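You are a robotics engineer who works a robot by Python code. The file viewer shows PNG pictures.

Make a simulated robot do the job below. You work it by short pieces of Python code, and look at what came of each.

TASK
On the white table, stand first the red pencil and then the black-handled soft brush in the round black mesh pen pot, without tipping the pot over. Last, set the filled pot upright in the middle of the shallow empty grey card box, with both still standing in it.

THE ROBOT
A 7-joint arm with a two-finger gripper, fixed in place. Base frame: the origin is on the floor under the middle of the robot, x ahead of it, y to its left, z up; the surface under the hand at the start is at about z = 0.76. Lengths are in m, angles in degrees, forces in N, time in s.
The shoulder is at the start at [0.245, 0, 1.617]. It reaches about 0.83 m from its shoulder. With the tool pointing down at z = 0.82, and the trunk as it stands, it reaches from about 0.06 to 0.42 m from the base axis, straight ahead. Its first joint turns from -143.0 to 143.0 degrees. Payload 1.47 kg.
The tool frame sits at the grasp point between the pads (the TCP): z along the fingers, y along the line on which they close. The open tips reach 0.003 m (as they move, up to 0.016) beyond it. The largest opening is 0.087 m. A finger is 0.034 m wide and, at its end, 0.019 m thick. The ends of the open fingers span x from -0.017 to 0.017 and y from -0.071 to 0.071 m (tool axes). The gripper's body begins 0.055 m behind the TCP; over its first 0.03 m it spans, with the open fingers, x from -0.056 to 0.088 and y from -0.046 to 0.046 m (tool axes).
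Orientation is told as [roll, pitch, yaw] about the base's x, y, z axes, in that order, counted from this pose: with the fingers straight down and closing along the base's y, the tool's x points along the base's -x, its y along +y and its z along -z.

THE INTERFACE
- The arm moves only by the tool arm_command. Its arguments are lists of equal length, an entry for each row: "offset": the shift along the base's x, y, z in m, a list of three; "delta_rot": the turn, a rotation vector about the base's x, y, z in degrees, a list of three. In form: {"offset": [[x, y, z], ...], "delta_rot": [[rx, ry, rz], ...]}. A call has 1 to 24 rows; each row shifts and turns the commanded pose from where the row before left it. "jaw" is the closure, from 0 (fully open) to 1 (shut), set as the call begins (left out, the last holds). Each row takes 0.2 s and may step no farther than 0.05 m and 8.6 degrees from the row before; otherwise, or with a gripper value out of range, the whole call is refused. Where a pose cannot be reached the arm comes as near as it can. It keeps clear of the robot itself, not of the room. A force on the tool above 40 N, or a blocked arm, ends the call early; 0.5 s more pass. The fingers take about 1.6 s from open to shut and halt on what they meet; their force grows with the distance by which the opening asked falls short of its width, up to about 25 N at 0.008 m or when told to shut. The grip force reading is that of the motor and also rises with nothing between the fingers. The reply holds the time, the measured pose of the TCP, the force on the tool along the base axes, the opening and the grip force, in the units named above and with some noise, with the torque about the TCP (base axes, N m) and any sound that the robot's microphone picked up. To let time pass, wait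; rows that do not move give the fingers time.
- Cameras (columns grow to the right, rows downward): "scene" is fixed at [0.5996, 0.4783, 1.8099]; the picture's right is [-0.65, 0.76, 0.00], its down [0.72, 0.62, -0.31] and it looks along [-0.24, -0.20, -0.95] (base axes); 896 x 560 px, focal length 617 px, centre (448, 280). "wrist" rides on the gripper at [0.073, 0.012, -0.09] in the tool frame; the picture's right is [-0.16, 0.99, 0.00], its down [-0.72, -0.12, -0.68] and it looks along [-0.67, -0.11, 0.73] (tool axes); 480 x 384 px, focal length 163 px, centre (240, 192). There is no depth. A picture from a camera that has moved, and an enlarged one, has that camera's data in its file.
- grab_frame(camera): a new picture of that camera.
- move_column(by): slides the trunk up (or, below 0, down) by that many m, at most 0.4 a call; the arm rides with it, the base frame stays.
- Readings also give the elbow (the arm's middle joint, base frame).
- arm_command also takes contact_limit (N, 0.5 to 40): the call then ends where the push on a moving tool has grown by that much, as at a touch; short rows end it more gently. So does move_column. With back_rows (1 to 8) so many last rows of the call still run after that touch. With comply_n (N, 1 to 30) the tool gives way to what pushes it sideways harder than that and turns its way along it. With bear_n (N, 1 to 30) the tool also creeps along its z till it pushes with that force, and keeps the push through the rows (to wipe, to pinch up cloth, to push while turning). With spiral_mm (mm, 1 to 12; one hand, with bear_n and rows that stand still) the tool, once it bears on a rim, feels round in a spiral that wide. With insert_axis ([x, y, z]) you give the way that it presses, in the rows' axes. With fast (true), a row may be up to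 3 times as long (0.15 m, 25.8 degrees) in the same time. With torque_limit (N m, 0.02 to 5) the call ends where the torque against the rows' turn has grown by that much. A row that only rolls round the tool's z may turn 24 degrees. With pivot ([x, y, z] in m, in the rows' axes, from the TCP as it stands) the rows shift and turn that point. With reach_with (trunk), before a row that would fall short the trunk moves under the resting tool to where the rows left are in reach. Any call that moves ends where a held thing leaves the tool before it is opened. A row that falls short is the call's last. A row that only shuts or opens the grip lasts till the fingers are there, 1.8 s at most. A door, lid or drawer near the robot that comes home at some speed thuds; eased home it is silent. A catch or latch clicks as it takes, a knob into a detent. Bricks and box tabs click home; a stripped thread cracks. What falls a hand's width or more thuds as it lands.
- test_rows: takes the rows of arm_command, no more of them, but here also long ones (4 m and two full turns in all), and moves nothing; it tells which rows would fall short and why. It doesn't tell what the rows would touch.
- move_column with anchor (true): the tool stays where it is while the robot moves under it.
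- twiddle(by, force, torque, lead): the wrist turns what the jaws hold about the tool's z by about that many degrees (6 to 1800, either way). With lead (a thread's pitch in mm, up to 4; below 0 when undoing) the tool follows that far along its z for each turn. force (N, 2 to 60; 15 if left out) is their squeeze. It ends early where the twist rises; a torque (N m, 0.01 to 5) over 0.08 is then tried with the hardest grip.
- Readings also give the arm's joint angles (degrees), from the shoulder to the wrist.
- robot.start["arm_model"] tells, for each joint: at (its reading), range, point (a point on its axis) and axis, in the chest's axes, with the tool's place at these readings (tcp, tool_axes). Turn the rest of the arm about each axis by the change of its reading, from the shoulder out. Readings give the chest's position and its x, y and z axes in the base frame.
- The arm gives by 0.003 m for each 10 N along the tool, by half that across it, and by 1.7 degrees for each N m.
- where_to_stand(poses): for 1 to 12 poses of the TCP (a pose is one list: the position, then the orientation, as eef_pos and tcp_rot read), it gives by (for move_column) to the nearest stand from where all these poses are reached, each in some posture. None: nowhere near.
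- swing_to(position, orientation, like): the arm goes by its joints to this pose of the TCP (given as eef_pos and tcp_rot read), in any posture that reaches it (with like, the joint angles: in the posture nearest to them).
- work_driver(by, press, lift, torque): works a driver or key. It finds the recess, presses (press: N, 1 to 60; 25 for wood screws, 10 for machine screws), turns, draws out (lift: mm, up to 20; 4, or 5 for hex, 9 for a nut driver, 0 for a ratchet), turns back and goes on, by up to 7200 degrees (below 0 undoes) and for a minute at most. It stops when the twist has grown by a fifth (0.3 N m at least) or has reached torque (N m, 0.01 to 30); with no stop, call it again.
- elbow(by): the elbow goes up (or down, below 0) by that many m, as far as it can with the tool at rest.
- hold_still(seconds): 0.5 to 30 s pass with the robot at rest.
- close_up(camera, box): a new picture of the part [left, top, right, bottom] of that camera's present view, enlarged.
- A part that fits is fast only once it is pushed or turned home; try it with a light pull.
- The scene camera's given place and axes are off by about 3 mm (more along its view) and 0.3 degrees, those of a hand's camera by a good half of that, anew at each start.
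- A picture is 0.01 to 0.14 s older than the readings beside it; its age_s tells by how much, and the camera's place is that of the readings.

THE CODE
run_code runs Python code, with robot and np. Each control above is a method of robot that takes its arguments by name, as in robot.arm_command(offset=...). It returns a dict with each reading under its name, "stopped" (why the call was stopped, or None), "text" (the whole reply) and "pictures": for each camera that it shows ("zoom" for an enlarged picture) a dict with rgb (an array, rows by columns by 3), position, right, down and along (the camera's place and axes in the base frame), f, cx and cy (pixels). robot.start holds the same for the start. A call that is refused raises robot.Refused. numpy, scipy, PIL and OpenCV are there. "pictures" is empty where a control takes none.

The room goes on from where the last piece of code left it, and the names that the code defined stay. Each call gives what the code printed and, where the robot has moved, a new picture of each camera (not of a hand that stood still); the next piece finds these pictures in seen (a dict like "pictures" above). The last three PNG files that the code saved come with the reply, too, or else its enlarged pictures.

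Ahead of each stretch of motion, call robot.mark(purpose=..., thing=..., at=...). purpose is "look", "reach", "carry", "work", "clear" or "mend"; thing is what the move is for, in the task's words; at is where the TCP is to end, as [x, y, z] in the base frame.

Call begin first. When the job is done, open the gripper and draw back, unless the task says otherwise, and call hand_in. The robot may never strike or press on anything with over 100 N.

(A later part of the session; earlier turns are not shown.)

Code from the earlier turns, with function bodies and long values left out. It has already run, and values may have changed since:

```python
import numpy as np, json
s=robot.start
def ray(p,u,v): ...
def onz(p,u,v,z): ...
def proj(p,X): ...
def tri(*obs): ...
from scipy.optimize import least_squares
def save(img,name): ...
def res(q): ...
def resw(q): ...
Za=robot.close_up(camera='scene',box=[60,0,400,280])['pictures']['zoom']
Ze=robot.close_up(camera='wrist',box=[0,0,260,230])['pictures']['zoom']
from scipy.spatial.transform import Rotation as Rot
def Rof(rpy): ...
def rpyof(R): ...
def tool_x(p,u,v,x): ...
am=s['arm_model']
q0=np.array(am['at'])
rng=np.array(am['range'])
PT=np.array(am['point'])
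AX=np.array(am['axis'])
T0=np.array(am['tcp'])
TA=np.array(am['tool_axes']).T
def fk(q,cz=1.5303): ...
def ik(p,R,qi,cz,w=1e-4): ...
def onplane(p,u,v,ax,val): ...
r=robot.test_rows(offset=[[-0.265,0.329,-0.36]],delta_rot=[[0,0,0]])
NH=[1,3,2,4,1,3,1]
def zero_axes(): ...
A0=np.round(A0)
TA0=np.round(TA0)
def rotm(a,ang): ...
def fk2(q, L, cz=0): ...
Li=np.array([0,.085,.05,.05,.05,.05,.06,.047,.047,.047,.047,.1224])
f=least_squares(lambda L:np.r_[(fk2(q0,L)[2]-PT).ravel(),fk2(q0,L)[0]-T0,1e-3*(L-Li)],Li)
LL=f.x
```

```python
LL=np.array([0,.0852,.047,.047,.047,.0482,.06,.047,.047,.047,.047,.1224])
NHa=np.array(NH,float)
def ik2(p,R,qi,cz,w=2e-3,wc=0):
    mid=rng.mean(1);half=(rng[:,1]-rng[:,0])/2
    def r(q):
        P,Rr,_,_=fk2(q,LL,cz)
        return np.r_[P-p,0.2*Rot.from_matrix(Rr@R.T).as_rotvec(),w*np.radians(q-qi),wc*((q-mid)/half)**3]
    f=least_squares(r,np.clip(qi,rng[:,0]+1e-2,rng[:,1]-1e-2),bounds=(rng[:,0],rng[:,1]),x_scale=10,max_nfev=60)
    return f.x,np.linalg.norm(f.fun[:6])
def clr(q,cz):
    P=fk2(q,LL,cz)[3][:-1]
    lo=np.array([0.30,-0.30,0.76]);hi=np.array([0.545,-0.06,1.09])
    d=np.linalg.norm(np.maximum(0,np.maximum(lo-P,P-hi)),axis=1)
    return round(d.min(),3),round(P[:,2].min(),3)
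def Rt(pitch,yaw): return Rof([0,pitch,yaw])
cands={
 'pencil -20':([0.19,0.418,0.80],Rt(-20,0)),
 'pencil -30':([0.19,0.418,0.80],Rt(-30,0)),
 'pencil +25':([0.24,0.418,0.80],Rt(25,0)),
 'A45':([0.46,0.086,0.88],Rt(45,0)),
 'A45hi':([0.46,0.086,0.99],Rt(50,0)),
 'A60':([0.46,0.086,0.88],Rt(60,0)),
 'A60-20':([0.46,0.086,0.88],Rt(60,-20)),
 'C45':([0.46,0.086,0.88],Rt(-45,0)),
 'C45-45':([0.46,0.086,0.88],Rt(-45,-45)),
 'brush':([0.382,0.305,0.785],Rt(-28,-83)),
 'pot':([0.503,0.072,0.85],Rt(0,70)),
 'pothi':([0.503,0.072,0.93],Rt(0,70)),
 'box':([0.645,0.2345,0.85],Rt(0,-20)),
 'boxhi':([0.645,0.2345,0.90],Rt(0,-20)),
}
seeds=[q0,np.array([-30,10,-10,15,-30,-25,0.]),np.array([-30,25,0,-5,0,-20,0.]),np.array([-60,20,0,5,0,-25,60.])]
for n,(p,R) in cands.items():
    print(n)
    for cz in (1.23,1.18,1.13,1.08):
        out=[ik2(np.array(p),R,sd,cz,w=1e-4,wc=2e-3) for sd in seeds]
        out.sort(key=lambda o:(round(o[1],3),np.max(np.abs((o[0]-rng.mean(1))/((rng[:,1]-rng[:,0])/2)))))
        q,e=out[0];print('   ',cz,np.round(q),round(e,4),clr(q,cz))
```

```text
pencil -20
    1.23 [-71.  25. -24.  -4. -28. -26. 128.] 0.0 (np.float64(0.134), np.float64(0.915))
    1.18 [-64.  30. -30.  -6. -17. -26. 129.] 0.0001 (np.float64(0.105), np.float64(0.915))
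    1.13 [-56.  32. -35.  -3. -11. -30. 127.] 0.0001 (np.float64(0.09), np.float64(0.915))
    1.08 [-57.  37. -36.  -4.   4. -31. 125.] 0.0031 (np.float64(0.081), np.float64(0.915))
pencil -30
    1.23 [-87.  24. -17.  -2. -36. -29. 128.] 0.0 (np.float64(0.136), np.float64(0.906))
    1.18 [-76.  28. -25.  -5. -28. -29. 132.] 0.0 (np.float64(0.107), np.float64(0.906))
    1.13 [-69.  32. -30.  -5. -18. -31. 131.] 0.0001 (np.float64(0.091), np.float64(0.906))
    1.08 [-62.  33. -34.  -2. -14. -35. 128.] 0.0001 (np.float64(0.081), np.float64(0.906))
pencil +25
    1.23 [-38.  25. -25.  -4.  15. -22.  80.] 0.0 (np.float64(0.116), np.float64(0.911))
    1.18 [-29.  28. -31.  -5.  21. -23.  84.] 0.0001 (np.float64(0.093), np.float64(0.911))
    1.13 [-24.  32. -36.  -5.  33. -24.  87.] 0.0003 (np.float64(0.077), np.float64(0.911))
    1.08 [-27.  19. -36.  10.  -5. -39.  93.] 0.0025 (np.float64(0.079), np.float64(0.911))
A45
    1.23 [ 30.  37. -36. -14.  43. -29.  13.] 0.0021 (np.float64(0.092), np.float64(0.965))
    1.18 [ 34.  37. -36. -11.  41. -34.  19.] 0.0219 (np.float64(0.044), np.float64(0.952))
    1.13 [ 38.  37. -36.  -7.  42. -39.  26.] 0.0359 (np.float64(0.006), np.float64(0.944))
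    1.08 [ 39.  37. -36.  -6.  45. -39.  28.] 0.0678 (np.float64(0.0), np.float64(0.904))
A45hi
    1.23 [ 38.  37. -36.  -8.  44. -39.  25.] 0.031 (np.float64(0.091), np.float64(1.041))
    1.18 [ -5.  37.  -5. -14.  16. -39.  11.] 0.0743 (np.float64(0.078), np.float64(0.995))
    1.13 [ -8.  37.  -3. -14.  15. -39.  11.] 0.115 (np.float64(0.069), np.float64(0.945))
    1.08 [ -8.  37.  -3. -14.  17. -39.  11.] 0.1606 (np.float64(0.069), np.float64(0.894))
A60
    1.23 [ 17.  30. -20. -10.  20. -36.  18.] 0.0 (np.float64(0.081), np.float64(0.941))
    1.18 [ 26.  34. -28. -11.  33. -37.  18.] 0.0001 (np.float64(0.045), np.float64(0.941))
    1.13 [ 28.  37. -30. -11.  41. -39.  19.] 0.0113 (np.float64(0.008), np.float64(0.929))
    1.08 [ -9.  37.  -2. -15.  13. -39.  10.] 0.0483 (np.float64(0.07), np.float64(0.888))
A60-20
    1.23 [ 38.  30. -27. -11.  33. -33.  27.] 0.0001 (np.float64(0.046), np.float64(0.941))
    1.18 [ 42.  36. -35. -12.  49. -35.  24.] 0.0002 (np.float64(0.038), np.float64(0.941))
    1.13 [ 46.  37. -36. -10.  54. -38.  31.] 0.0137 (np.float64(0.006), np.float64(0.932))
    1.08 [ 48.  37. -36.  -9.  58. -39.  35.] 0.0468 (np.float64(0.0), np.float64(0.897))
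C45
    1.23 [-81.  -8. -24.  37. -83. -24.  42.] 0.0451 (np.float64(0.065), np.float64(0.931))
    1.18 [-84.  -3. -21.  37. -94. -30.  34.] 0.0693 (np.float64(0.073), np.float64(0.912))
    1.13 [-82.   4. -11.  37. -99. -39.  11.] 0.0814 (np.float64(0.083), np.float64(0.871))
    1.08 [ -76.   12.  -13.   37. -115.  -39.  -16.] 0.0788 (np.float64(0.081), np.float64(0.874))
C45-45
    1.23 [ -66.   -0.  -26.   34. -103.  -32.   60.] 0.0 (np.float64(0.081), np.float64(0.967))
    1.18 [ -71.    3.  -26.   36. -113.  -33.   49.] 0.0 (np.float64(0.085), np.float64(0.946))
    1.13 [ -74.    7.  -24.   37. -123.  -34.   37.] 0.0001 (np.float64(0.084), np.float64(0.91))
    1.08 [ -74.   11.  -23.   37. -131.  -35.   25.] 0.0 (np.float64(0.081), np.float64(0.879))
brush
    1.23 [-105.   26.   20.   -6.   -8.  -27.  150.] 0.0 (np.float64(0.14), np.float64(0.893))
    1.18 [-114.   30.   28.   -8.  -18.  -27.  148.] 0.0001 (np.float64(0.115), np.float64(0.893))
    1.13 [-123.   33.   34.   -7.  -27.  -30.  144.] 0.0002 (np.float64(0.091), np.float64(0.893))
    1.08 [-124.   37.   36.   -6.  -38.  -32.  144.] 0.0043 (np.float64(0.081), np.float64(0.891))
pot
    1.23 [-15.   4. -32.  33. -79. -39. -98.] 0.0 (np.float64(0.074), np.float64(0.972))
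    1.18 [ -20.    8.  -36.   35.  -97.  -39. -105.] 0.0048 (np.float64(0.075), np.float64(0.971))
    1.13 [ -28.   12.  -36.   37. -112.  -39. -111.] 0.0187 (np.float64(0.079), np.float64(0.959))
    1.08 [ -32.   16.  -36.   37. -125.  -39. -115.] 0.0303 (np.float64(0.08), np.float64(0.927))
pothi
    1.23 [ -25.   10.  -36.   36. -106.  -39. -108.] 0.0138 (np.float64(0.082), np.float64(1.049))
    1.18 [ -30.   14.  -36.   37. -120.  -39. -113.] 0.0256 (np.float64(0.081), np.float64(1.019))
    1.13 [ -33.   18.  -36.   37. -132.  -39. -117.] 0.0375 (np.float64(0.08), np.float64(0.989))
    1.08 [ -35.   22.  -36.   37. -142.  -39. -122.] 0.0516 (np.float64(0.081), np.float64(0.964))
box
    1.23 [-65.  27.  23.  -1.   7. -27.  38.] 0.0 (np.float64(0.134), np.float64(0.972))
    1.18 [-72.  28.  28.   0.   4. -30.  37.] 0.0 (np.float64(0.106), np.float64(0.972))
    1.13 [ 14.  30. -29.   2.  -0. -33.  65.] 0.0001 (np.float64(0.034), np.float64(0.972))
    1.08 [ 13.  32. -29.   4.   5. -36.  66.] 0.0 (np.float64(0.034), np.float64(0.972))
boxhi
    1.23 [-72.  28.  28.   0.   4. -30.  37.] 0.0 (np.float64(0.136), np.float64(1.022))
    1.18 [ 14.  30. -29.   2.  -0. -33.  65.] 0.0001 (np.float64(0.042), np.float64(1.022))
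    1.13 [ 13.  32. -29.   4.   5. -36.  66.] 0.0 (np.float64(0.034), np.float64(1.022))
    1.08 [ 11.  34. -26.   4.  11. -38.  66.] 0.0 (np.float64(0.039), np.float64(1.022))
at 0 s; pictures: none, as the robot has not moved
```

```python
cands={
 'pencil -25':([0.19,0.418,0.80],Rt(-25,0)),
 'pencil 0':([0.19,0.418,0.80],Rt(0,0)),
 'pencil +25':([0.24,0.418,0.80],Rt(25,0)),
 'A50':([0.46,0.086,0.88],Rt(50,0)),
 'A50hi':([0.45,0.086,0.99],Rt(50,0)),
 'A50+30':([0.46,0.086,0.88],Rt(50,30)),
 'A50hi+30':([0.45,0.086,0.99],Rt(50,30)),
 'B50':([0.46,0.086,0.88],Rt(50,90)),
 'B50hi':([0.46,0.086,0.99],Rt(50,90)),
 'C50':([0.46,0.086,0.88],Rt(-50,0)),
 'C50hi':([0.46,0.086,0.99],Rt(-50,0)),
 'C50-45':([0.46,0.086,0.88],Rt(-50,-45)),
 'C50-45hi':([0.46,0.086,0.99],Rt(-50,-45)),
 'brush':([0.382,0.305,0.785],Rt(-28,-83)),
 'pot':([0.503,0.072,0.85],Rt(0,70)),
 'potC':([0.425,0.086,0.85],Rt(0,70)),
 'box':([0.645,0.2345,0.85],Rt(0,-20)),
 'boxnear':([0.625,0.25,0.85],Rt(0,-20)),
}
seeds=[q0,np.array([-30,10,-10,15,-30,-25,0.]),np.array([-30,25,0,-5,0,-20,0.])]
def marg(q): return np.max(np.abs((q-rng.mean(1))/((rng[:,1]-rng[:,0])/2)))
for n,(p,R) in cands.items():
    print(n)
    for cz in (1.23,1.28,1.33,1.38,1.45):
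        out=[ik2(np.array(p),R,sd,cz,w=1e-4,wc=2e-3) for sd in seeds]
        out.sort(key=lambda o:(round(o[1],3),round(marg(o[0]),1)))
        q,e=out[0]
        if e<0.003: print('   ',cz,np.round(q),round(marg(q),2),'%.3f %.3f'%clr(q,cz))
```

```text
pencil -25
    1.23 [-77.  24. -21.  -2. -34. -28. 128.] 0.74 0.135 0.911
    1.28 [-108.   21.   -1.    0.  -25.  -26.  119.] 0.77 0.170 0.912
pencil 0
    1.23 [-65.  14. -24.  12. -34. -33.  95.] 0.85 0.112 0.922
    1.28 [-61.  22. -22.  -2. -18. -22. 111.] 0.64 0.156 0.922
    1.33 [-97.  20.  -0.   0.  -0. -20.  98.] 0.69 0.201 0.923
pencil +25
    1.23 [-38.  25. -25.  -4.  14. -22.  80.] 0.69 0.116 0.911
    1.28 [-54.  22. -14.  -1.  14. -22.  74.] 0.57 0.152 0.911
A50
    1.23 [ 29.  34. -32. -13.  33. -31.  17.] 0.91 0.087 0.959
    1.28 [ 25.  29. -25. -10.  17. -31.  20.] 0.79 0.109 0.959
    1.33 [ 12.  25. -15.  -8.   8. -31.  17.] 0.79 0.118 0.959
    1.38 [-13.  18.   0.   1.  10. -36.  10.] 0.92 0.125 0.960
A50hi
    1.33 [ 26.  37. -34. -15.  42. -30.  11.] 1.0 0.146 1.068
    1.38 [ 29.  30. -29. -12.  23. -30.  19.] 0.81 0.146 1.069
    1.45 [ 14.  24. -16.  -8.   7. -30.  18.] 0.77 0.146 1.069
A50+30
    1.23 [ 13.  34. -30. -13.  19. -32.   5.] 0.9 0.095 0.959
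    1.28 [  8.  29. -23. -10.   5. -32.   7.] 0.82 0.129 0.959
    1.33 [-10.  26.  -9.  -9.  -4. -31.   2.] 0.8 0.174 0.959
A50hi+30
    1.33 [ 11.  36. -31. -15.  27. -31.   1.] 0.98 0.193 1.069
    1.38 [ 12.  30. -27. -12.  10. -31.   8.] 0.8 0.193 1.069
    1.45 [ -8.  25. -11.  -9.  -4. -31.   4.] 0.78 0.193 1.069
B50
    1.23 [ -20.    4.  -36.   20. -119.  -39.  -77.] 1.0 0.076 0.958
    1.28 [ -18.    4.  -31.   18. -105.  -39.  -69.] 1.0 0.091 0.959
    1.33 [ -8.  27. -29. -14. -23. -26.  -6.] 0.9 0.180 0.959
    1.38 [-15.  22. -20. -10. -38. -28.  -7.] 0.75 0.207 0.959
B50hi
    1.38 [ -18.    4.  -32.   18. -108.  -39.  -71.] 1.0 0.149 1.069
    1.45 [ -9.  26. -27. -13. -27. -27.  -5.] 0.87 0.240 1.069
C50
    1.33 [-57. -12. -18.  33. -63. -16.  48.] 0.84 0.133 0.959
    1.38 [-39. -12. -14.  28. -63. -12.  53.] 0.67 0.137 0.959
    1.45 [-40.  -8.  -6.  21. -78. -12.  89.] 0.52 0.120 0.959
C50hi
    1.45 [-53. -12. -18.  32. -63. -15.  48.] 0.81 0.144 1.069
C50-45
    1.23 [ -66.   -1.  -25.   32. -106.  -32.   66.] 0.83 0.080 0.959
    1.28 [-57.  -2. -24.  29. -99. -30.  76.] 0.78 0.093 0.959
    1.33 [-48.  -3. -23.  26. -94. -28.  87.] 0.72 0.115 0.959
    1.38 [-38.  -3. -20.  21. -92. -26.  98.] 0.68 0.147 0.959
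    1.45 [-24.  -0. -17.  13. -95. -24. 119.] 0.69 0.172 0.959
C50-45hi
    1.23 [ -75.    6.  -24.   36. -125.  -34.   40.] 0.97 0.101 1.007
    1.28 [ -73.    3.  -25.   35. -116.  -33.   52.] 0.93 0.102 1.043
    1.33 [ -67.   -0.  -26.   33. -108.  -32.   64.] 0.85 0.115 1.069
    1.38 [ -59.   -2.  -25.   30. -100.  -31.   74.] 0.78 0.145 1.069
    1.45 [-46.  -3. -22.  25. -93. -28.  89.] 0.71 0.196 1.069
brush
    1.23 [-105.   26.   20.   -6.   -8.  -27.  150.] 0.87 0.140 0.893
    1.28 [-84.  22.   6.  -2.  -7. -28. 157.] 0.91 0.165 0.893
pot
    1.23 [-15.   4. -32.  33. -79. -39. -98.] 1.0 0.074 0.972
    1.28 [ -9.   1. -29.  31. -65. -37. -92.] 0.94 0.092 0.972
    1.33 [ -0.  -0. -26.  28. -54. -34. -86.] 0.87 0.115 0.972
    1.38 [  8.  -1. -23.  24. -45. -30. -81.] 0.78 0.132 0.972
    1.45 [ 16.   1. -17.  17. -36. -24. -72.] 0.63 0.132 0.972
potC
    1.28 [-35.  -2. -33.  37. -73. -36. -90.] 1.0 0.096 0.972
    1.33 [-24.  -5. -27.  33. -54. -34. -81.] 0.87 0.130 0.972
    1.38 [-10.  -6. -24.  29. -45. -30. -79.] 0.78 0.146 0.972
    1.45 [  5.  -5. -18.  22. -36. -25. -74.] 0.63 0.146 0.972
box
    1.23 [  4.  27. -23.  -1.  -7. -27.  62.] 0.69 0.081 0.972
    1.28 [ -9.  25. -14.  -1.  -8. -25.  58.] 0.63 0.128 0.972
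boxnear
    1.23 [  7.  27. -26.  -1.  -7. -26.  67.] 0.73 0.079 0.972
    1.28 [ -4.  25. -19.  -1. -10. -24.  64.] 0.62 0.123 0.972
    1.33 [-33.  22.  -0.   0.  -0. -23.  53.] 0.58 0.183 0.973
at 0 s; pictures: none, as the robot has not moved
```

```python
from scipy.interpolate import PchipInterpolator
cur=dict(p=np.array(s['eef_pos']),R=Rof(s['tcp_rot']),e=np.array([0,0,0.]),q=np.array(s['joint angles']),cz=s['chest position'][2])
def upd(r,show=True):
    cur['p']=np.array(r['eef_pos']);cur['R']=Rof(r['tcp_rot']);cur['e']=np.array(r['tcp_rot'],float)
    cur['q']=np.array(r['joint angles']);cur['cz']=r['chest position'][2];cur['r']=r
    if show:
        print({k:r.get(k) for k in('stopped','time_s','eef_pos','tcp_rot','ft_force','moment','finger_gap','grip_force','joint angles','elbow')},'cz',cur['cz'],'clr %.3f %.3f'%clr(cur['q'],cur['cz']))
        for l in r['text'].split('\n'):
            if any(w in l for w in('sound','heard','short','left the','thud','click')) and 'travel' not in l: print('  !',l)
    return r
def plan(wps,p0=None,e0=None,vmax=0.04,wmax=7.0,ramp=2.0,n=None):
    """wps: [x,y,z,roll,pitch,yaw]; smooth path with eased ends -> poses"""
    W=np.array([np.r_[cur['p'] if p0 is None else p0,cur['e'] if e0 is None else e0]]+[np.array(w,float) for w in wps])
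    def cost(A):
        dp=np.linalg.norm(np.diff(A[:,:3],axis=0),axis=1)/vmax
        Rr=Rot.from_euler('xyz',A[:,3:],degrees=True)
        da=np.degrees((Rr[1:]*Rr[:-1].inv()).magnitude())/wmax
        return np.maximum(dp,da)+1e-9
    t=np.r_[0,np.cumsum(cost(W))]
    D=PchipInterpolator(t,W,axis=0)(np.linspace(0,t[-1],400))
    c=np.r_[0,np.cumsum(cost(D))]
    if n is None: n=int(np.ceil(c[-1]+ramp))
    k=np.arange(n)+0.5
    v=np.minimum(1,np.minimum(k,n-k)/max(ramp,0.5))
    u=np.r_[0,np.cumsum(v)];u=u/u[-1]*c[-1]
    return np.array([np.interp(u,c,D[:,j]) for j in range(6)]).T
def rows(P):
    Rr=Rot.from_euler('xyz',P[:,3:],degrees=True)
    return dict(offset=np.diff(P[:,:3],axis=0).round(5).tolist(),delta_rot=(Rr[1:]*Rr[:-1].inv()).as_rotvec(degrees=True).round(3).tolist())
def sim(P,q=None,cz=None,pr=True):
    q=cur['q'] if q is None else q;cz=cur['cz'] if cz is None else cz
    for w in P[1:]:
        q,e=ik2(w[:3],Rof(w[3:]),q,cz,w=1e-3,wc=1e-4)
        if pr: print(np.round(w,3),np.round(q),round(e,4),'%.3f %.3f'%clr(q,cz))
    return q
d1=1.5303-1.27;d2=1.5303-1.39
route=[np.r_[cur['p'],0,0,0],
 [0.44,0.22,1.13,0,-3,0],[0.32,0.36,1.12,0,-12,0],[0.135,0.418,0.865+d1,0,-20,0],
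 [0.15,0.418,0.80+d1,0,-20,0],
 [0.30,0.33,0.97+d2,0,10,0],[0.39,0.2,1.0+d2,0,35,0],[0.39,0.086,1.0+d2,0,45,0],[0.42,0.086,0.90+d2,0,42,0],
 [0.47,0.086,0.96+d2,0,42,0],[0.47,0.22,0.96+d2,0,10,-40],[0.38,0.33,0.85+d1,0,-25,-83],[0.38,0.305,0.785+d1,0,-25,-83],
 [0.45,0.22,0.97+d2,0,20,-40],[0.45,0.086,0.99+d2,0,50,0],[0.46,0.086,0.88+d2,0,50,0],
 [0.52,0.086,0.93+d2,0,45,0],[0.51,0.086,0.92+d2,0,0,90],[0.503,0.086,0.85+d2,0,0,90],[0.503,0.086,0.90+d2,0,0,90],
 [0.58,0.16,0.93+d2,0,0,45],[0.655,0.235,0.86+d1,0,0,-10]]
r=robot.test_rows(**rows(np.array(route)));print(r['text'])
P=plan(route[1:4]);print(len(P)-1);sim(P)
print(robot.test_rows(**rows(P))['text'])
```

```text
would fall short: row 6, 7, 8, 9, 10, 14, 15, 16, 17, 18, 19, 20 (row 6: joint 3, 6 at its end (1 is at the shoulder); short by 0.114 m and 17.0 degrees; another posture of the arm reaches the last pose; with reach_with the robot looks for a place from which the rows are in reach)
16
[ 0.465  0.098  1.156  0.    -0.1    0.   ] [-32.   4. -33.  36. -86. -39. -25.] 0.0 0.246 1.279
[ 0.462  0.125  1.149  0.    -0.499  0.   ] [-33.   4. -35.  35. -85. -37. -17.] 0.0 0.259 1.272
[ 0.456  0.161  1.14   0.    -1.244  0.   ] [-35.   3. -36.  33. -83. -36.  -7.] 0.0 0.280 1.263
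[ 0.447  0.196  1.133  0.    -2.216  0.   ] [-37.   3. -36.  31. -80. -35.   3.] 0.0 0.284 1.256
[ 0.436  0.231  1.129  0.    -3.423  0.   ] [-39.   3. -36.  29. -79. -34.  14.] 0.0 0.285 1.251
[ 0.419  0.264  1.126  0.    -4.985  0.   ] [-41.   3. -36.  27. -78. -34.  24.] 0.0 0.285 1.248
[ 0.397  0.294  1.123  0.    -6.762  0.   ] [-43.   4. -36.  25. -78. -33.  34.] 0.0 0.286 1.245
[ 0.371  0.321  1.122  0.    -8.65   0.   ] [-46.   4. -36.  23. -78. -32.  44.] 0.0 0.287 1.243
[  0.343   0.345   1.12    0.    -10.585   0.   ] [-48.   5. -35.  20. -77. -32.  55.] 0.0 0.289 1.241
[  0.311   0.365   1.12    0.    -12.485   0.   ] [-50.   6. -35.  18. -77. -32.  66.] 0.0 0.293 1.240
[  0.278   0.381   1.12    0.    -14.228   0.   ] [-53.   8. -34.  15. -74. -33.  77.] 0.0 0.298 1.239
[  0.244   0.395   1.121   0.    -15.829   0.   ] [-55.  10. -33.  12. -69. -33.  90.] 0.0 0.308 1.239
[  0.208   0.406   1.122   0.    -17.316   0.   ] [-61.  14. -30.  10. -59. -34. 102.] 0.0 0.326 1.239
[  0.172   0.414   1.123   0.    -18.705   0.   ] [-71.  17. -26.   7. -46. -34. 112.] 0.0 0.350 1.239
[  0.144   0.417   1.125   0.    -19.685   0.   ] [-81.  20. -22.   6. -37. -33. 119.] 0.0 0.369 1.240
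[  0.135   0.418   1.125   0.    -20.      0.   ] [-84.  21. -20.   5. -34. -33. 121.] 0.0 0.374 1.240
every row is in reach
at 0 s; pictures: scene, wrist
```

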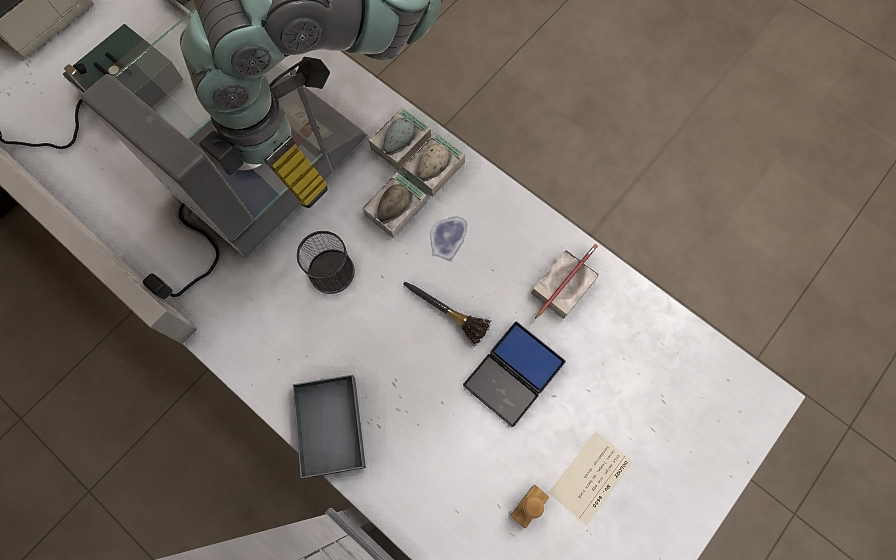

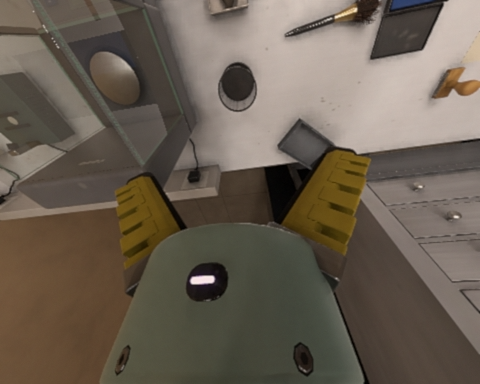

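```python
C=np.array([0.464,0.086])
def az(a): return np.array([np.cos(np.radians(a)),np.sin(np.radians(a))])
def T(route):
    r=robot.test_rows(**rows(np.array([np.r_[cur['p'],cur['e']]]+route)));return r['text']
def W(xy,z,cz,pitch,yaw): return [xy[0],xy[1],z+cur['cz']-cz,0,pitch,yaw]
for czp in (1.39,1.43,1.47):
  for ya in (0,25,50):
    h=az(ya)
    route=[[0.44,0.22,1.13,0,-3,0],[0.32,0.36,1.12,0,-12,0],W((0.135,0.418),0.865,1.27,-20,0),W((0.15,0.418),0.80,1.27,-20,0),
      W((0.34,0.36),0.82,1.27,15,ya/3),W(C-0.03*h+[0,0.11],1.0,czp,45,ya*.8),W(C-0.055*h,1.015,czp,50,ya),W(C-0.047*h,0.895,czp,42,ya)]
    print('A',czp,ya,T(route)[:150])
for czp in (1.28,1.33,1.39):
  for ha in (120,135,150,165):
    h=az(ha);ya=ha-180
    route=[[0.44,0.22,1.13,0,5,0],[0.36,0.35,1.12,0,14,0],W((0.29,0.418),0.865,1.28,20,0),W((0.275,0.418),0.80,1.28,20,0),
      W((0.39,0.28),0.94,czp,-10,ya/2),W(C-0.055*h,1.015,czp,-50,ya),W(C-0.047*h,0.895,czp,-42,ya)]
    print('C',czp,ha,T(route)[:150])
```

```text
A 1.39 0 would fall short: row 7 (row 7: joint 3, 4 at its end (1 is at the shoulder); short by 0.02 m and 1.0 degrees; another posture of the arm reaches the 
A 1.39 25 would fall short: row 7 (row 7: joint 3, 4 at its end (1 is at the shoulder); short by 0.007 m and 0.0 degrees; another posture of the arm reaches the
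A 1.39 50 would fall short: row 7 (row 7: joint 3, 4 at its end (1 is at the shoulder); short by 0.023 m and 2.0 degrees; another posture of the arm reaches the
A 1.43 0 every row is in reach
A 1.43 25 every row is in reach
A 1.43 50 every row is in reach
A 1.47 0 every row is in reach
A 1.47 25 every row is in reach
A 1.47 50 every row is in reach
C 1.28 120 would fall short: row 5, 6, 7 (row 5: joint 2, 3, 4 at its end (1 is at the shoulder); short by 0.13 m and 24.0 degrees; another posture of the arm re
C 1.28 135 would fall short: row 5, 6, 7 (row 5: joint 2, 3, 4 at its end (1 is at the shoulder); short by 0.13 m and 21.0 degrees; another posture of the arm re
C 1.28 150 would fall short: row 5, 6, 7 (row 5: joint 2, 3, 4 at its end (1 is at the shoulder); short by 0.13 m and 18.0 degrees; another posture of the arm re
C 1.28 165 would fall short: row 5, 6, 7 (row 5: joint 2, 3, 4 at its end (1 is at the shoulder); short by 0.13 m and 17.0 degrees; another posture of the arm re
C 1.33 120 would fall short: row 5, 6, 7 (row 5: joint 2, 3, 4 at its end (1 is at the shoulder); short by 0.098 m and 20.0 degrees; another posture of the arm r
C 1.33 135 would fall short: row 5, 6, 7 (row 5: joint 2, 3, 4 at its end (1 is at the shoulder); short by 0.099 m and 18.0 degrees; another posture of the arm r
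C 1.33 150 would fall short: row 5, 6, 7 (row 5: joint 3, 4 at its end (1 is at the shoulder); short by 0.101 m and 16.0 degrees; another posture of the arm reac
C 1.33 165 would fall short: row 5, 6, 7 (row 5: joint 3, 4 at its end (1 is at the shoulder); short by 0.101 m and 15.0 degrees; another posture of the arm reac
C 1.39 120 would fall short: row 5, 6, 7 (row 5: joint 3, 4 at its end (1 is at the shoulder); short by 0.061 m and 14.0 degrees; another posture of the arm reac
C 1.39 135 would fall short: row 5, 6, 7 (row 5: joint 3, 4 at its end (1 is at the shoulder); short by 0.062 m and 12.0 degrees; another posture of the arm reac
C 1.39 150 would fall short: row 5, 6, 7 (row 5: joint 3, 4 at its end (1 is at the shoulder); short by 0.068 m and 12.0 degrees; another posture of the arm reac
C 1.39 165 would fall short: row 5, 6, 7 (row 5: joint 3, 4 at its end (1 is at the shoulder); short by 0.07 m and 12.0 degrees; another posture of the arm reach
at 0 s; pictures: scene, wrist
```

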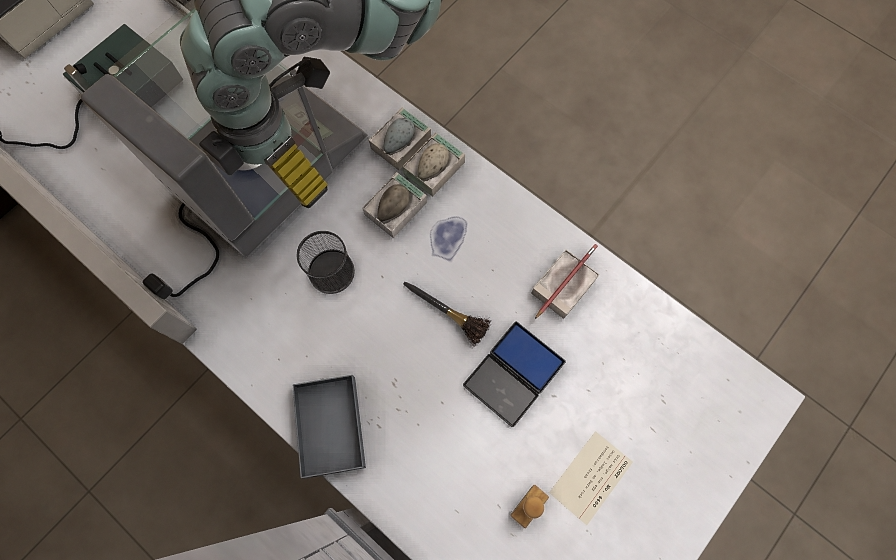

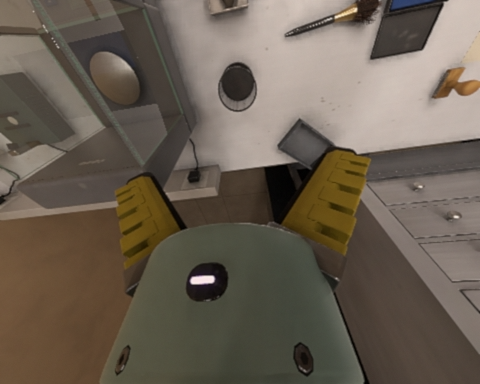

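```python
ya=10;h=az(ya);czp=1.44
pre=[[0.44,0.22,1.13,0,-3,0],[0.32,0.36,1.12,0,-12,0],W((0.135,0.418),0.865,1.27,-20,0),W((0.15,0.418),0.80,1.27,-20,0),
      W((0.34,0.36),0.82,1.27,15,ya/3),W(C-0.03*h+[0,0.11],1.0,czp,45,ya*.8),W(C-0.055*h,1.015,czp,50,ya),W(C-0.047*h,0.895,czp,42,ya),
      W(C-0.0*h,0.95,czp,42,ya),W((0.44,0.22),0.98,czp,10,-40)]
for czb in (1.27,1.24):
 for cz2 in (1.38,1.40,1.42):
  route=pre+[W((0.38,0.33),0.85,czb,-25,-83),W((0.38,0.305),0.785,czb,-25,-83),
     W((0.44,0.22),0.96,cz2,20,-35),W(C-0.01*h,0.99,cz2,55,ya),W(C-0.005*h,0.875,cz2,50,ya),W(C+0.04*h,0.92,cz2,48,ya)]
  print(czb,cz2,T(route)[:170])
  for sg in (90,-90):
    r2=route+[W(C+0.045*h,0.91,cz2,0,ya+sg),W(C+0.04*h,0.85,cz2,0,ya+sg),W(C+0.04*h,0.90,cz2,0,ya+sg),W((0.58,0.15),0.91,cz2,0,ya+sg-45),W((0.655,0.235),0.86,1.25,0,ya+sg-100)]
    print('    ',sg,T(r2)[:170])
```

```text
1.27 1.38 would fall short: row 10, 11, 12, 13, 14, 15, 16 (row 10: joint 3, 4 at its end (1 is at the shoulder); short by 0.057 m and 24.0 degrees; the last pose is in reach with 
     90 would fall short: row 10, 11, 12, 13, 14, 15, 16 (row 10: joint 3, 4 at its end (1 is at the shoulder); short by 0.057 m and 24.0 degrees; another posture of the arm reac
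     -90 would fall short: row 10, 11, 12, 13, 14, 15, 16, 17, 18, 19, 20, 21 (row 10: joint 3, 4 at its end (1 is at the shoulder); short by 0.057 m and 24.0 degrees; another pos
1.27 1.4 would fall short: row 10, 11, 12, 13, 14, 15, 16 (row 10: joint 3, 4 at its end (1 is at the shoulder); short by 0.057 m and 24.0 degrees; the last pose is in reach with 
     90 would fall short: row 10, 11, 12, 13, 14, 15, 16, 17, 18, 19, 20 (row 10: joint 3, 4 at its end (1 is at the shoulder); short by 0.057 m and 24.0 degrees; another posture
     -90 would fall short: row 10, 11, 12, 13, 14, 15, 16, 17, 18, 19, 20, 21 (row 10: joint 3, 4 at its end (1 is at the shoulder); short by 0.057 m and 24.0 degrees; another pos
1.27 1.42 would fall short: row 10, 11, 12, 13, 14, 15, 16 (row 10: joint 3, 4 at its end (1 is at the shoulder); short by 0.057 m and 24.0 degrees; the last pose is in reach with 
     90 would fall short: row 10, 11, 12, 13, 14, 15, 16, 17 (row 10: joint 3, 4 at its end (1 is at the shoulder); short by 0.057 m and 24.0 degrees; another posture of the arm 
     -90 would fall short: row 10, 11, 12, 13, 14, 15, 16, 17, 19, 20, 21 (row 10: joint 3, 4 at its end (1 is at the shoulder); short by 0.057 m and 24.0 degrees; another posture
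1.24 1.38 would fall short: row 10, 11, 12, 13, 14, 15, 16 (row 10: joint 3, 4 at its end (1 is at the shoulder); short by 0.057 m and 24.0 degrees; the last pose is in reach with 
     90 would fall short: row 10, 11, 12, 13, 14, 15, 16, 17, 18, 19, 20 (row 10: joint 3, 4 at its end (1 is at the shoulder); short by 0.057 m and 24.0 degrees; another posture
     -90 would fall short: row 10, 11, 12, 13, 14, 15, 16, 17, 18, 19, 20, 21 (row 10: joint 3, 4 at its end (1 is at the shoulder); short by 0.057 m and 24.0 degrees; another pos
1.24 1.4 would fall short: row 10, 11, 12, 13, 14, 15, 16 (row 10: joint 3, 4 at its end (1 is at the shoulder); short by 0.057 m and 24.0 degrees; the last pose is in reach with 
     90 would fall short: row 10, 11, 12, 13, 14, 15, 16, 17 (row 10: joint 3, 4 at its end (1 is at the shoulder); short by 0.057 m and 24.0 degrees; another posture of the arm 
     -90 would fall short: row 10, 11, 12, 13, 14, 15, 16, 17, 18, 19, 20, 21 (row 10: joint 3, 4 at its end (1 is at the shoulder); short by 0.057 m and 24.0 degrees; another pos
1.24 1.42 would fall short: row 10, 11, 12, 13, 14, 15, 16 (row 10: joint 3, 4 at its end (1 is at the shoulder); short by 0.057 m and 24.0 degrees; the last pose is in reach with 
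     90 would fall short: row 10, 11, 12, 13, 14, 15, 16, 17 (row 10: joint 3, 4 at its end (1 is at the shoulder); short by 0.057 m and 24.0 degrees; another posture of the arm 
     -90 would fall short: row 10, 11, 12, 13, 14, 15, 16, 17, 21 (row 10: joint 3, 4 at its end (1 is at the shoulder); short by 0.057 m and 24.0 degrees; another posture of the
at 0 s; pictures: scene, wrist
```

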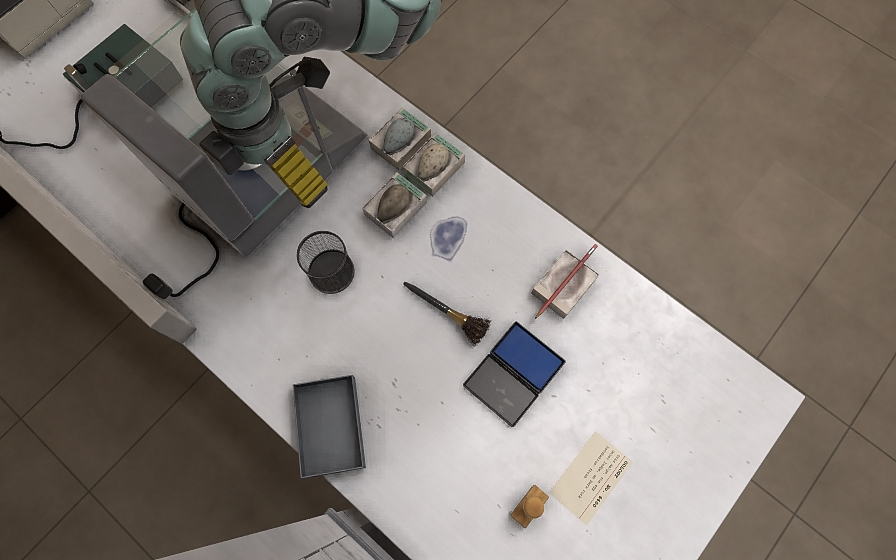

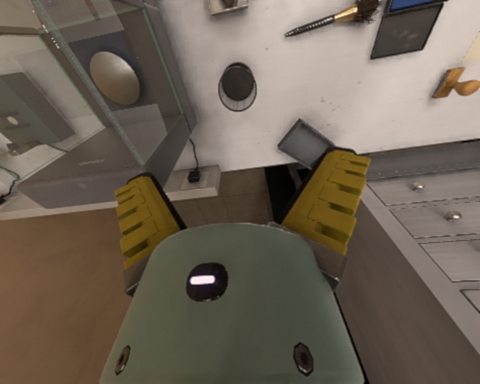

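```python
robot.mark(purpose='reach',thing='red pencil',at=[0.146,0.418,0.80])
P=plan([[0.44,0.22,1.13,0,-3,0],[0.32,0.36,1.12,0,-12,0],[0.128,0.418,1.12,0,-20,0]])
print(robot.test_rows(**rows(P))['text'])
r=upd(robot.arm_command(**rows(P),jaw=0.62))
Wa=r['pictures'].get('wrist');Sa=r['pictures'].get('scene')
print('model tcp',fk2(cur['q'],LL,cur['cz'])[0])
if r['stopped'] is None and np.linalg.norm(cur['p']-P[-1,:3])<0.01:
    r=upd(robot.move_column(by=-0.26))
```

```text
every row is in reach
{'stopped': None, 'time_s': 3.8, 'eef_pos': [0.1281, 0.4177, 1.1193], 'tcp_rot': [0.1, -20.2, 0.2], 'ft_force': [-0.7, 0.4, 0.2], 'moment': [0.01, 0.01, 0.02], 'finger_gap': 0.0345, 'grip_force': 4.7, 'joint angles': [-87.0, 21.8, -18.7, 3.6, -31.5, -32.0, 123.0], 'elbow': [0.1309, 0.2834, 1.3675]} cz 1.5299 clr 0.378 1.233
model tcp [0.1289 0.416  1.1185]
{'stopped': None, 'time_s': 8.0, 'eef_pos': [0.1278, 0.4176, 0.8604], 'tcp_rot': [0.1, -20.2, 0.2], 'ft_force': [-0.3, -0.2, -0.2], 'moment': [0.02, 0.03, 0.03], 'finger_gap': 0.0345, 'grip_force': 4.3, 'joint angles': [-87.7, 22.0, -18.2, 3.4, -30.9, -31.7, 123.2], 'elbow': [0.1332, 0.2818, 1.1127]} cz 1.273 clr 0.161 0.976
at 8 s; pictures: scene, wrist
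```

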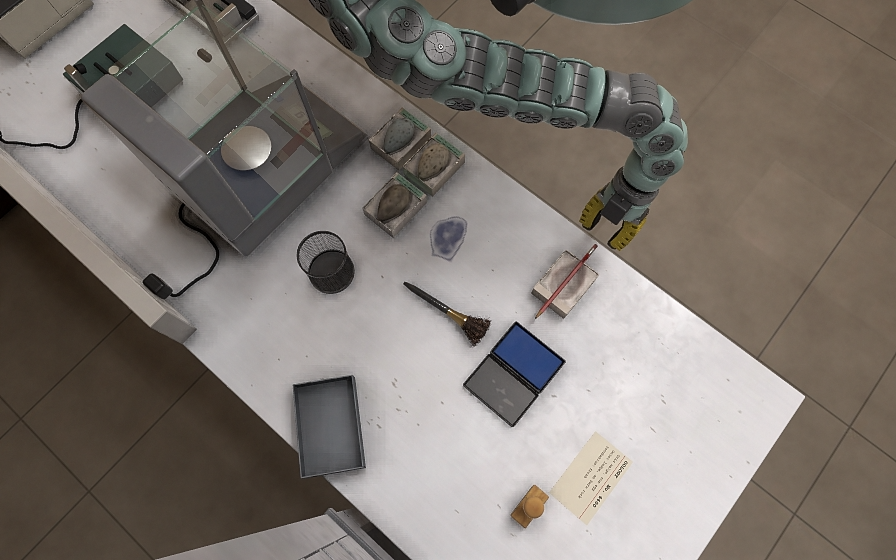

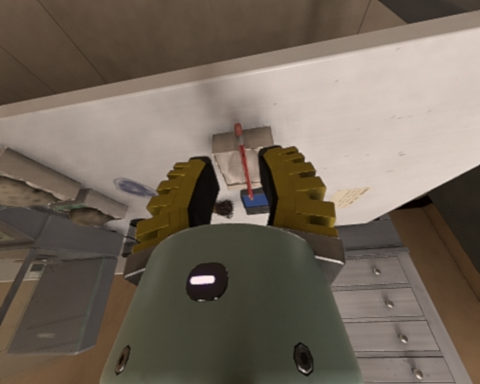

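```python
W1=seen['wrist'];S1=seen['scene']
Zw3=robot.close_up(camera='wrist',box=[175,105,305,225])['pictures']['zoom']
Zs3=robot.close_up(camera='scene',box=[520,170,690,330])['pictures']['zoom']
print({k:v for k,v in Zw3.items() if k!='rgb'})
for X in ([0.3012,0.4193,0.794],[0.1261,0.418,0.794],[0.1657,0.383,.79],[0.1656,0.4546,.79],cur['p']): print(proj(Zw3,X),proj(Zs3,X))
```

```text
{'position': array([0.0277, 0.4282, 0.919 ]), 'right': array([0.1475, 0.9875, 0.0548]), 'down': array([ 0.4465, -0.116 ,  0.8872]), 'along': array([ 0.8826, -0.1063, -0.4581]), 'f': 522.8, 'cx': 240.0, 'cy': 278.4, 'age_s': 0.051}
[283.1057 299.7765] [205.3269 519.0939]
[231.3278  41.5426] [416.853  261.8926]
[151.7421 144.423 ] [312.6475 278.3765]
[355.5483 114.1024] [427.447 365.368]
[244.8809 251.1378] [445.9143 212.7747]
at 8 s; pictures: 082_zoom.png, 083_zoom.png
```

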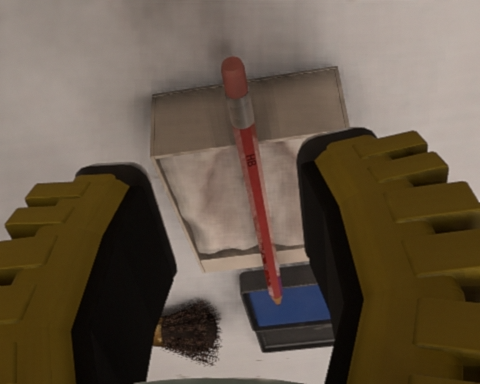

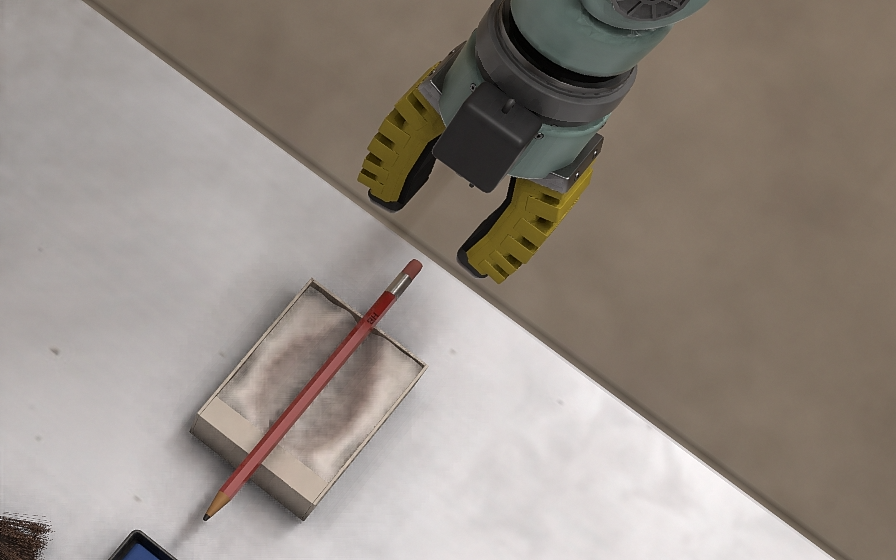

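```python
print('eraser',tri((Zw3,234,64),(Zs3,417,262)))
print('ferrule end',tri((Zw3,243,122),(Zs3,391,294)))
print('tip',tri((Zw3,277,303),(Zs3,205,519)))
print('boxc1',tri((Zw3,152,156),(Zs3,312,278)))
print('boxc bottom',onz(Zw3,152,96,.762),onz(Zw3,338,67,.762))
def intool(X): return cur['R'].T@(X-cur['p'])
def toolx(p,u,v,x):
    o,d=ray(p,u,v);o=intool(o);d=cur['R'].T@d
    return o+d*(x-o[0])/d[0]
for u,v in [(135,165),(80,170),(85,290),(310,138),(370,130),(362,275)]: print((u,v),toolx(Zw3,u,v,0.017))
for u,v in [(176,272),(310,262)]: print((u,v),toolx(Zw3,u,v,-0.017))
for u,v in [(398,210),(371,198),(458,260),(480,278)]: print('scene',(u,v),toolx(Zs3,u,v,-0.017))
```

```text
eraser (array([0.1288, 0.4182, 0.7999]), [np.float64(0.00015074861160677922), np.float64(0.0001507486116066041)])
ferrule end (array([0.1511, 0.418 , 0.8   ]), [np.float64(0.0006490700049137217), np.float64(0.0006490700049137178)])
tip (array([0.3016, 0.4174, 0.7953]), [np.float64(0.0017526809337373517), np.float64(0.0017526809337373008)])
boxc1 (array([0.1673, 0.3828, 0.7939]), [np.float64(9.409229904904548e-05), np.float64(9.409229904894992e-05)])
boxc bottom [0.1696 0.3813 0.762 ] [0.1697 0.4527 0.762 ]
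(135, 165) [ 0.017  -0.0224  0.0144]
(80, 170) [ 0.017  -0.0357  0.0158]
(85, 290) [ 0.017  -0.0249 -0.0257]
(310, 138) [0.017  0.0171 0.0151]
(370, 130) [0.017  0.03   0.0148]
(362, 275) [ 0.017   0.0208 -0.0299]
(176, 272) [-0.017  -0.0214  0.0154]
(310, 262) [-0.017   0.0145  0.013 ]
scene (398, 210) [-0.017  -0.0179  0.0005]
scene (371, 198) [-0.017  -0.0316  0.0046]
scene (458, 260) [-0.017   0.0185  0.0035]
scene (480, 278) [-0.017   0.0317  0.0044]
at 8 s; pictures: none, as the robot has not moved
```

```python
robot.mark(purpose='reach',thing='red pencil',at=[0.144,0.4185,0.805])
P=plan([[0.144,0.4185,0.805,0,-20,0]],vmax=0.02)
print(robot.test_rows(**rows(P))['text'])
r=upd(robot.arm_command(**rows(P)))
if r['stopped'] is None:
    r=upd(robot.arm_command(offset=[[0,0,0]],delta_rot=[[0,0,0]],jaw=1))
Zw4=robot.close_up(camera='wrist',box=[175,115,305,235])['pictures']['zoom']
Zs4=robot.close_up(camera='scene',box=[520,190,670,330])['pictures']['zoom']
```

```text
every row is in reach
{'stopped': None, 'time_s': 9.7, 'eef_pos': [0.1448, 0.4153, 0.8059], 'tcp_rot': [-0.2, -19.4, -0.4], 'ft_force': [-0.3, 0.3, 0.2], 'moment': [-0.01, 0.03, 0.01], 'finger_gap': 0.0345, 'grip_force': 4.4, 'joint angles': [-109.8, 22.8, -2.2, -0.3, -19.8, -25.5, 120.7], 'elbow': [0.1247, 0.2897, 1.0911]} cz 1.2732 clr 0.169 0.921
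{'stopped': None, 'time_s': 10.6, 'eef_pos': [0.1448, 0.416, 0.8055], 'tcp_rot': [-0.1, -19.4, -0.4], 'ft_force': [-0.2, 0.3, 1.1], 'moment': [0.02, -0.04, 0.03], 'finger_gap': 0.0016, 'grip_force': 22.7, 'joint angles': [-109.8, 22.8, -2.2, -0.3, -19.8, -25.5, 120.7], 'elbow': [0.1233, 0.2861, 1.0925]} cz 1.2732 clr 0.169 0.921
at 11 s; pictures: scene, wrist, 087_zoom.png, 088_zoom.png
```

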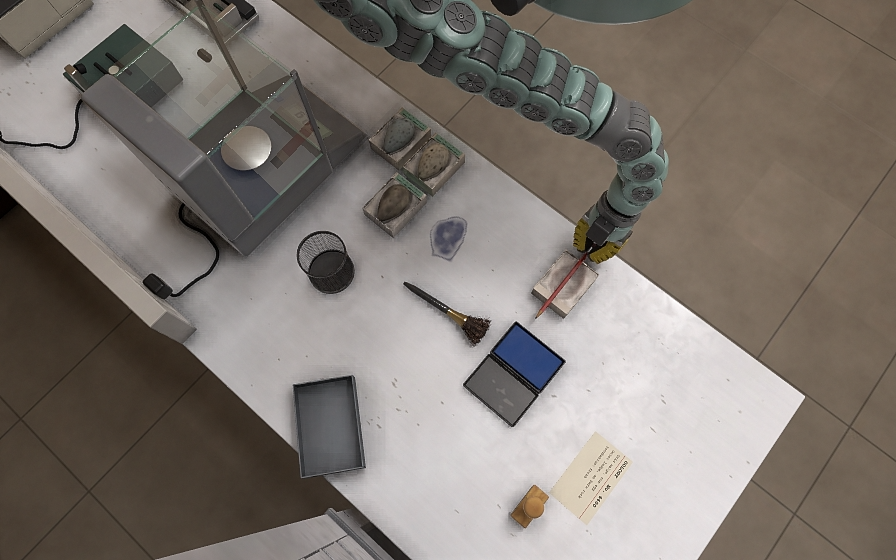

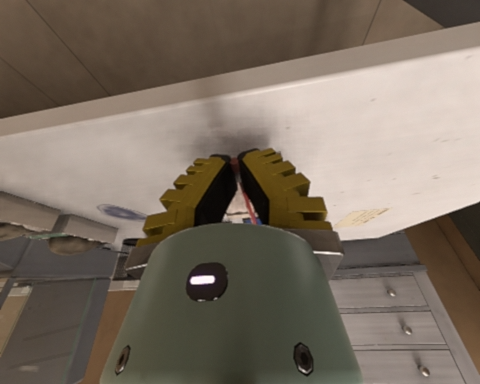

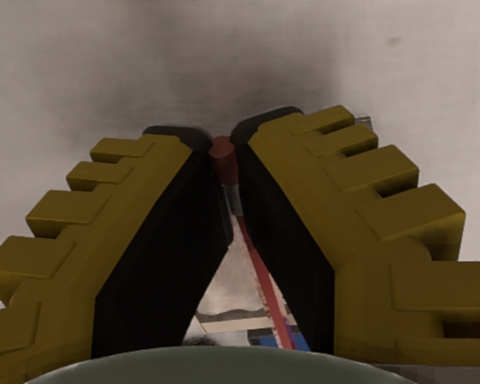

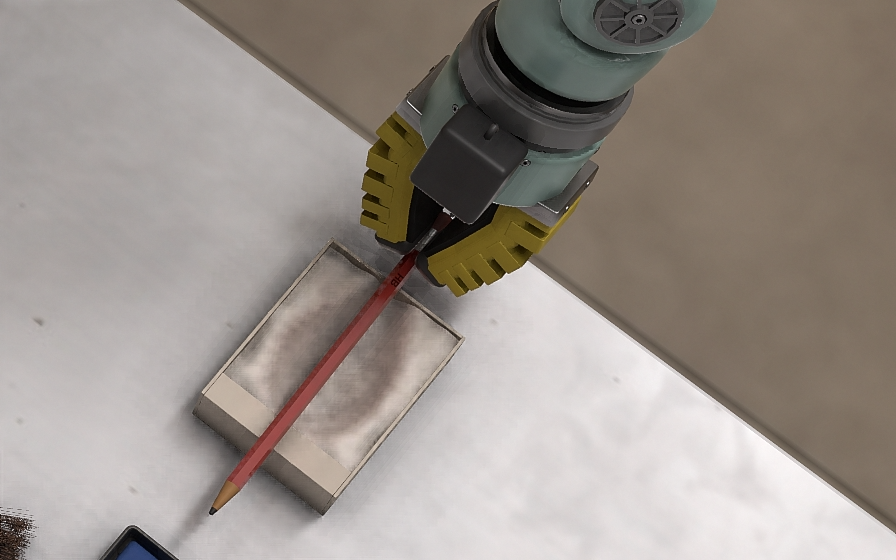

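```python
Zw5=robot.close_up(camera='wrist',box=[200,140,280,210])['pictures']['zoom']
Zs5=robot.close_up(camera='scene',box=[565,225,625,275])['pictures']['zoom']
X,e=tri((Zw4,222,146),(Zs4,450,213));print('eraser',X,e,intool(X))
X,e=tri((Zw4,235,212),(Zs4,416,250));print('ferrule',X,e,intool(X))
print('tip',onz(Zs4,211,514,0.797),onz(Zs3,205,519,0.797))
for u,v in [(205,135),(145,130),(95,295),(238,125),(300,108),(335,268)]: print((u,v),toolx(Zw4,u,v,0.017))
for u,v in [(232,240),(246,240)]: print((u,v),toolx(Zw4,u,v,-0.017))
```

```text
eraser [0.1271 0.4159 0.8   ] [np.float64(0.00020943126523995383), np.float64(0.00020943126524000606)] [ 0.0185 -0.0002 -0.0007]
ferrule [0.1511 0.4147 0.8006] [np.float64(2.7843781408176694e-05), np.float64(2.7843781408235346e-05)] [-0.0043 -0.0012  0.0067]
tip [0.3022 0.4197 0.797 ] [0.3021 0.4193 0.797 ]
(205, 135) [ 0.017  -0.0041  0.0069]
(145, 130) [ 0.017  -0.0179  0.0126]
(95, 295) [ 0.017  -0.019  -0.0357]
(238, 125) [0.017  0.0029 0.0091]
(300, 108) [0.017  0.0163 0.0126]
(335, 268) [ 0.017   0.0174 -0.0355]
(232, 240) [-0.017  -0.0042  0.0112]
(246, 240) [-0.017  -0.0005  0.0106]
at 11 s; pictures: 090_zoom.png, 091_zoom.png
```

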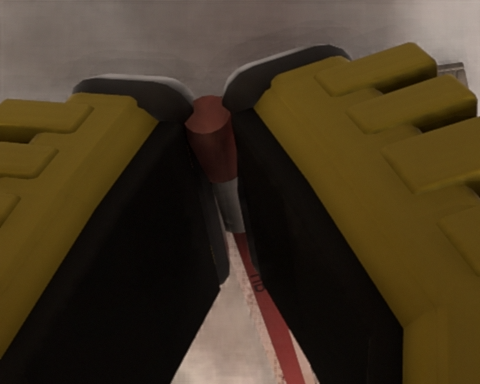

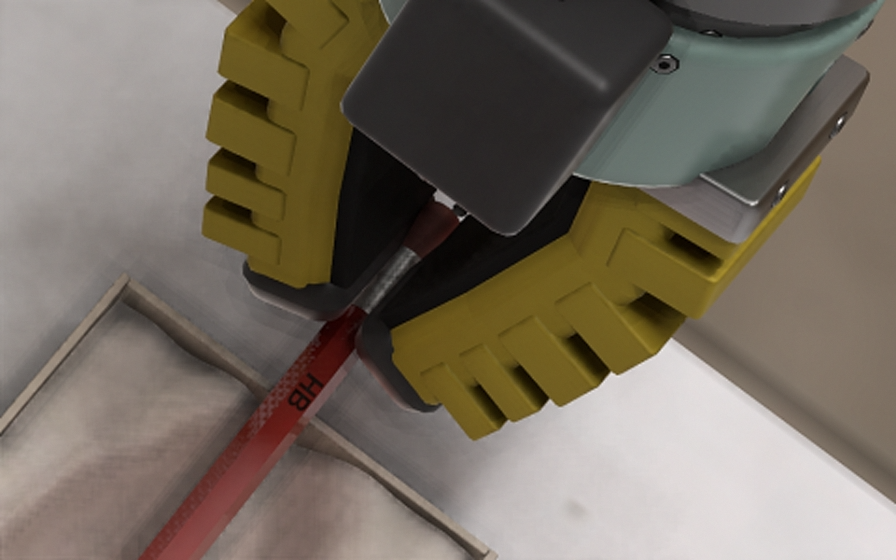

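```python
robot.mark(purpose='carry',thing='red pencil',at=[0.412,0.077,0.90])
r=upd(robot.move_column(by=0.035))
Zw6=robot.close_up(camera='wrist',box=[195,140,295,230])['pictures']['zoom']
Zs6=robot.close_up(camera='scene',box=[520,190,670,330])['pictures']['zoom']
print(proj(Zs6,[0.3022,0.4197,0.797+0.035]))
```

```text
{'stopped': None, 'time_s': 11.7, 'eef_pos': [0.1451, 0.4176, 0.8407], 'tcp_rot': [-0.1, -19.4, -0.4], 'ft_force': [0.3, -0.8, -0.4], 'moment': [0.05, 0.01, -0.02], 'finger_gap': 0.0, 'grip_force': 23.3, 'joint angles': [-109.3, 23.1, -2.6, -0.8, -20.0, -25.3, 121.2], 'elbow': [0.1215, 0.2913, 1.1288]} cz 1.3058 clr 0.192 0.954
[222.4446 492.2139]
at 12 s; pictures: scene, wrist, 093_zoom.png, 094_zoom.png
```

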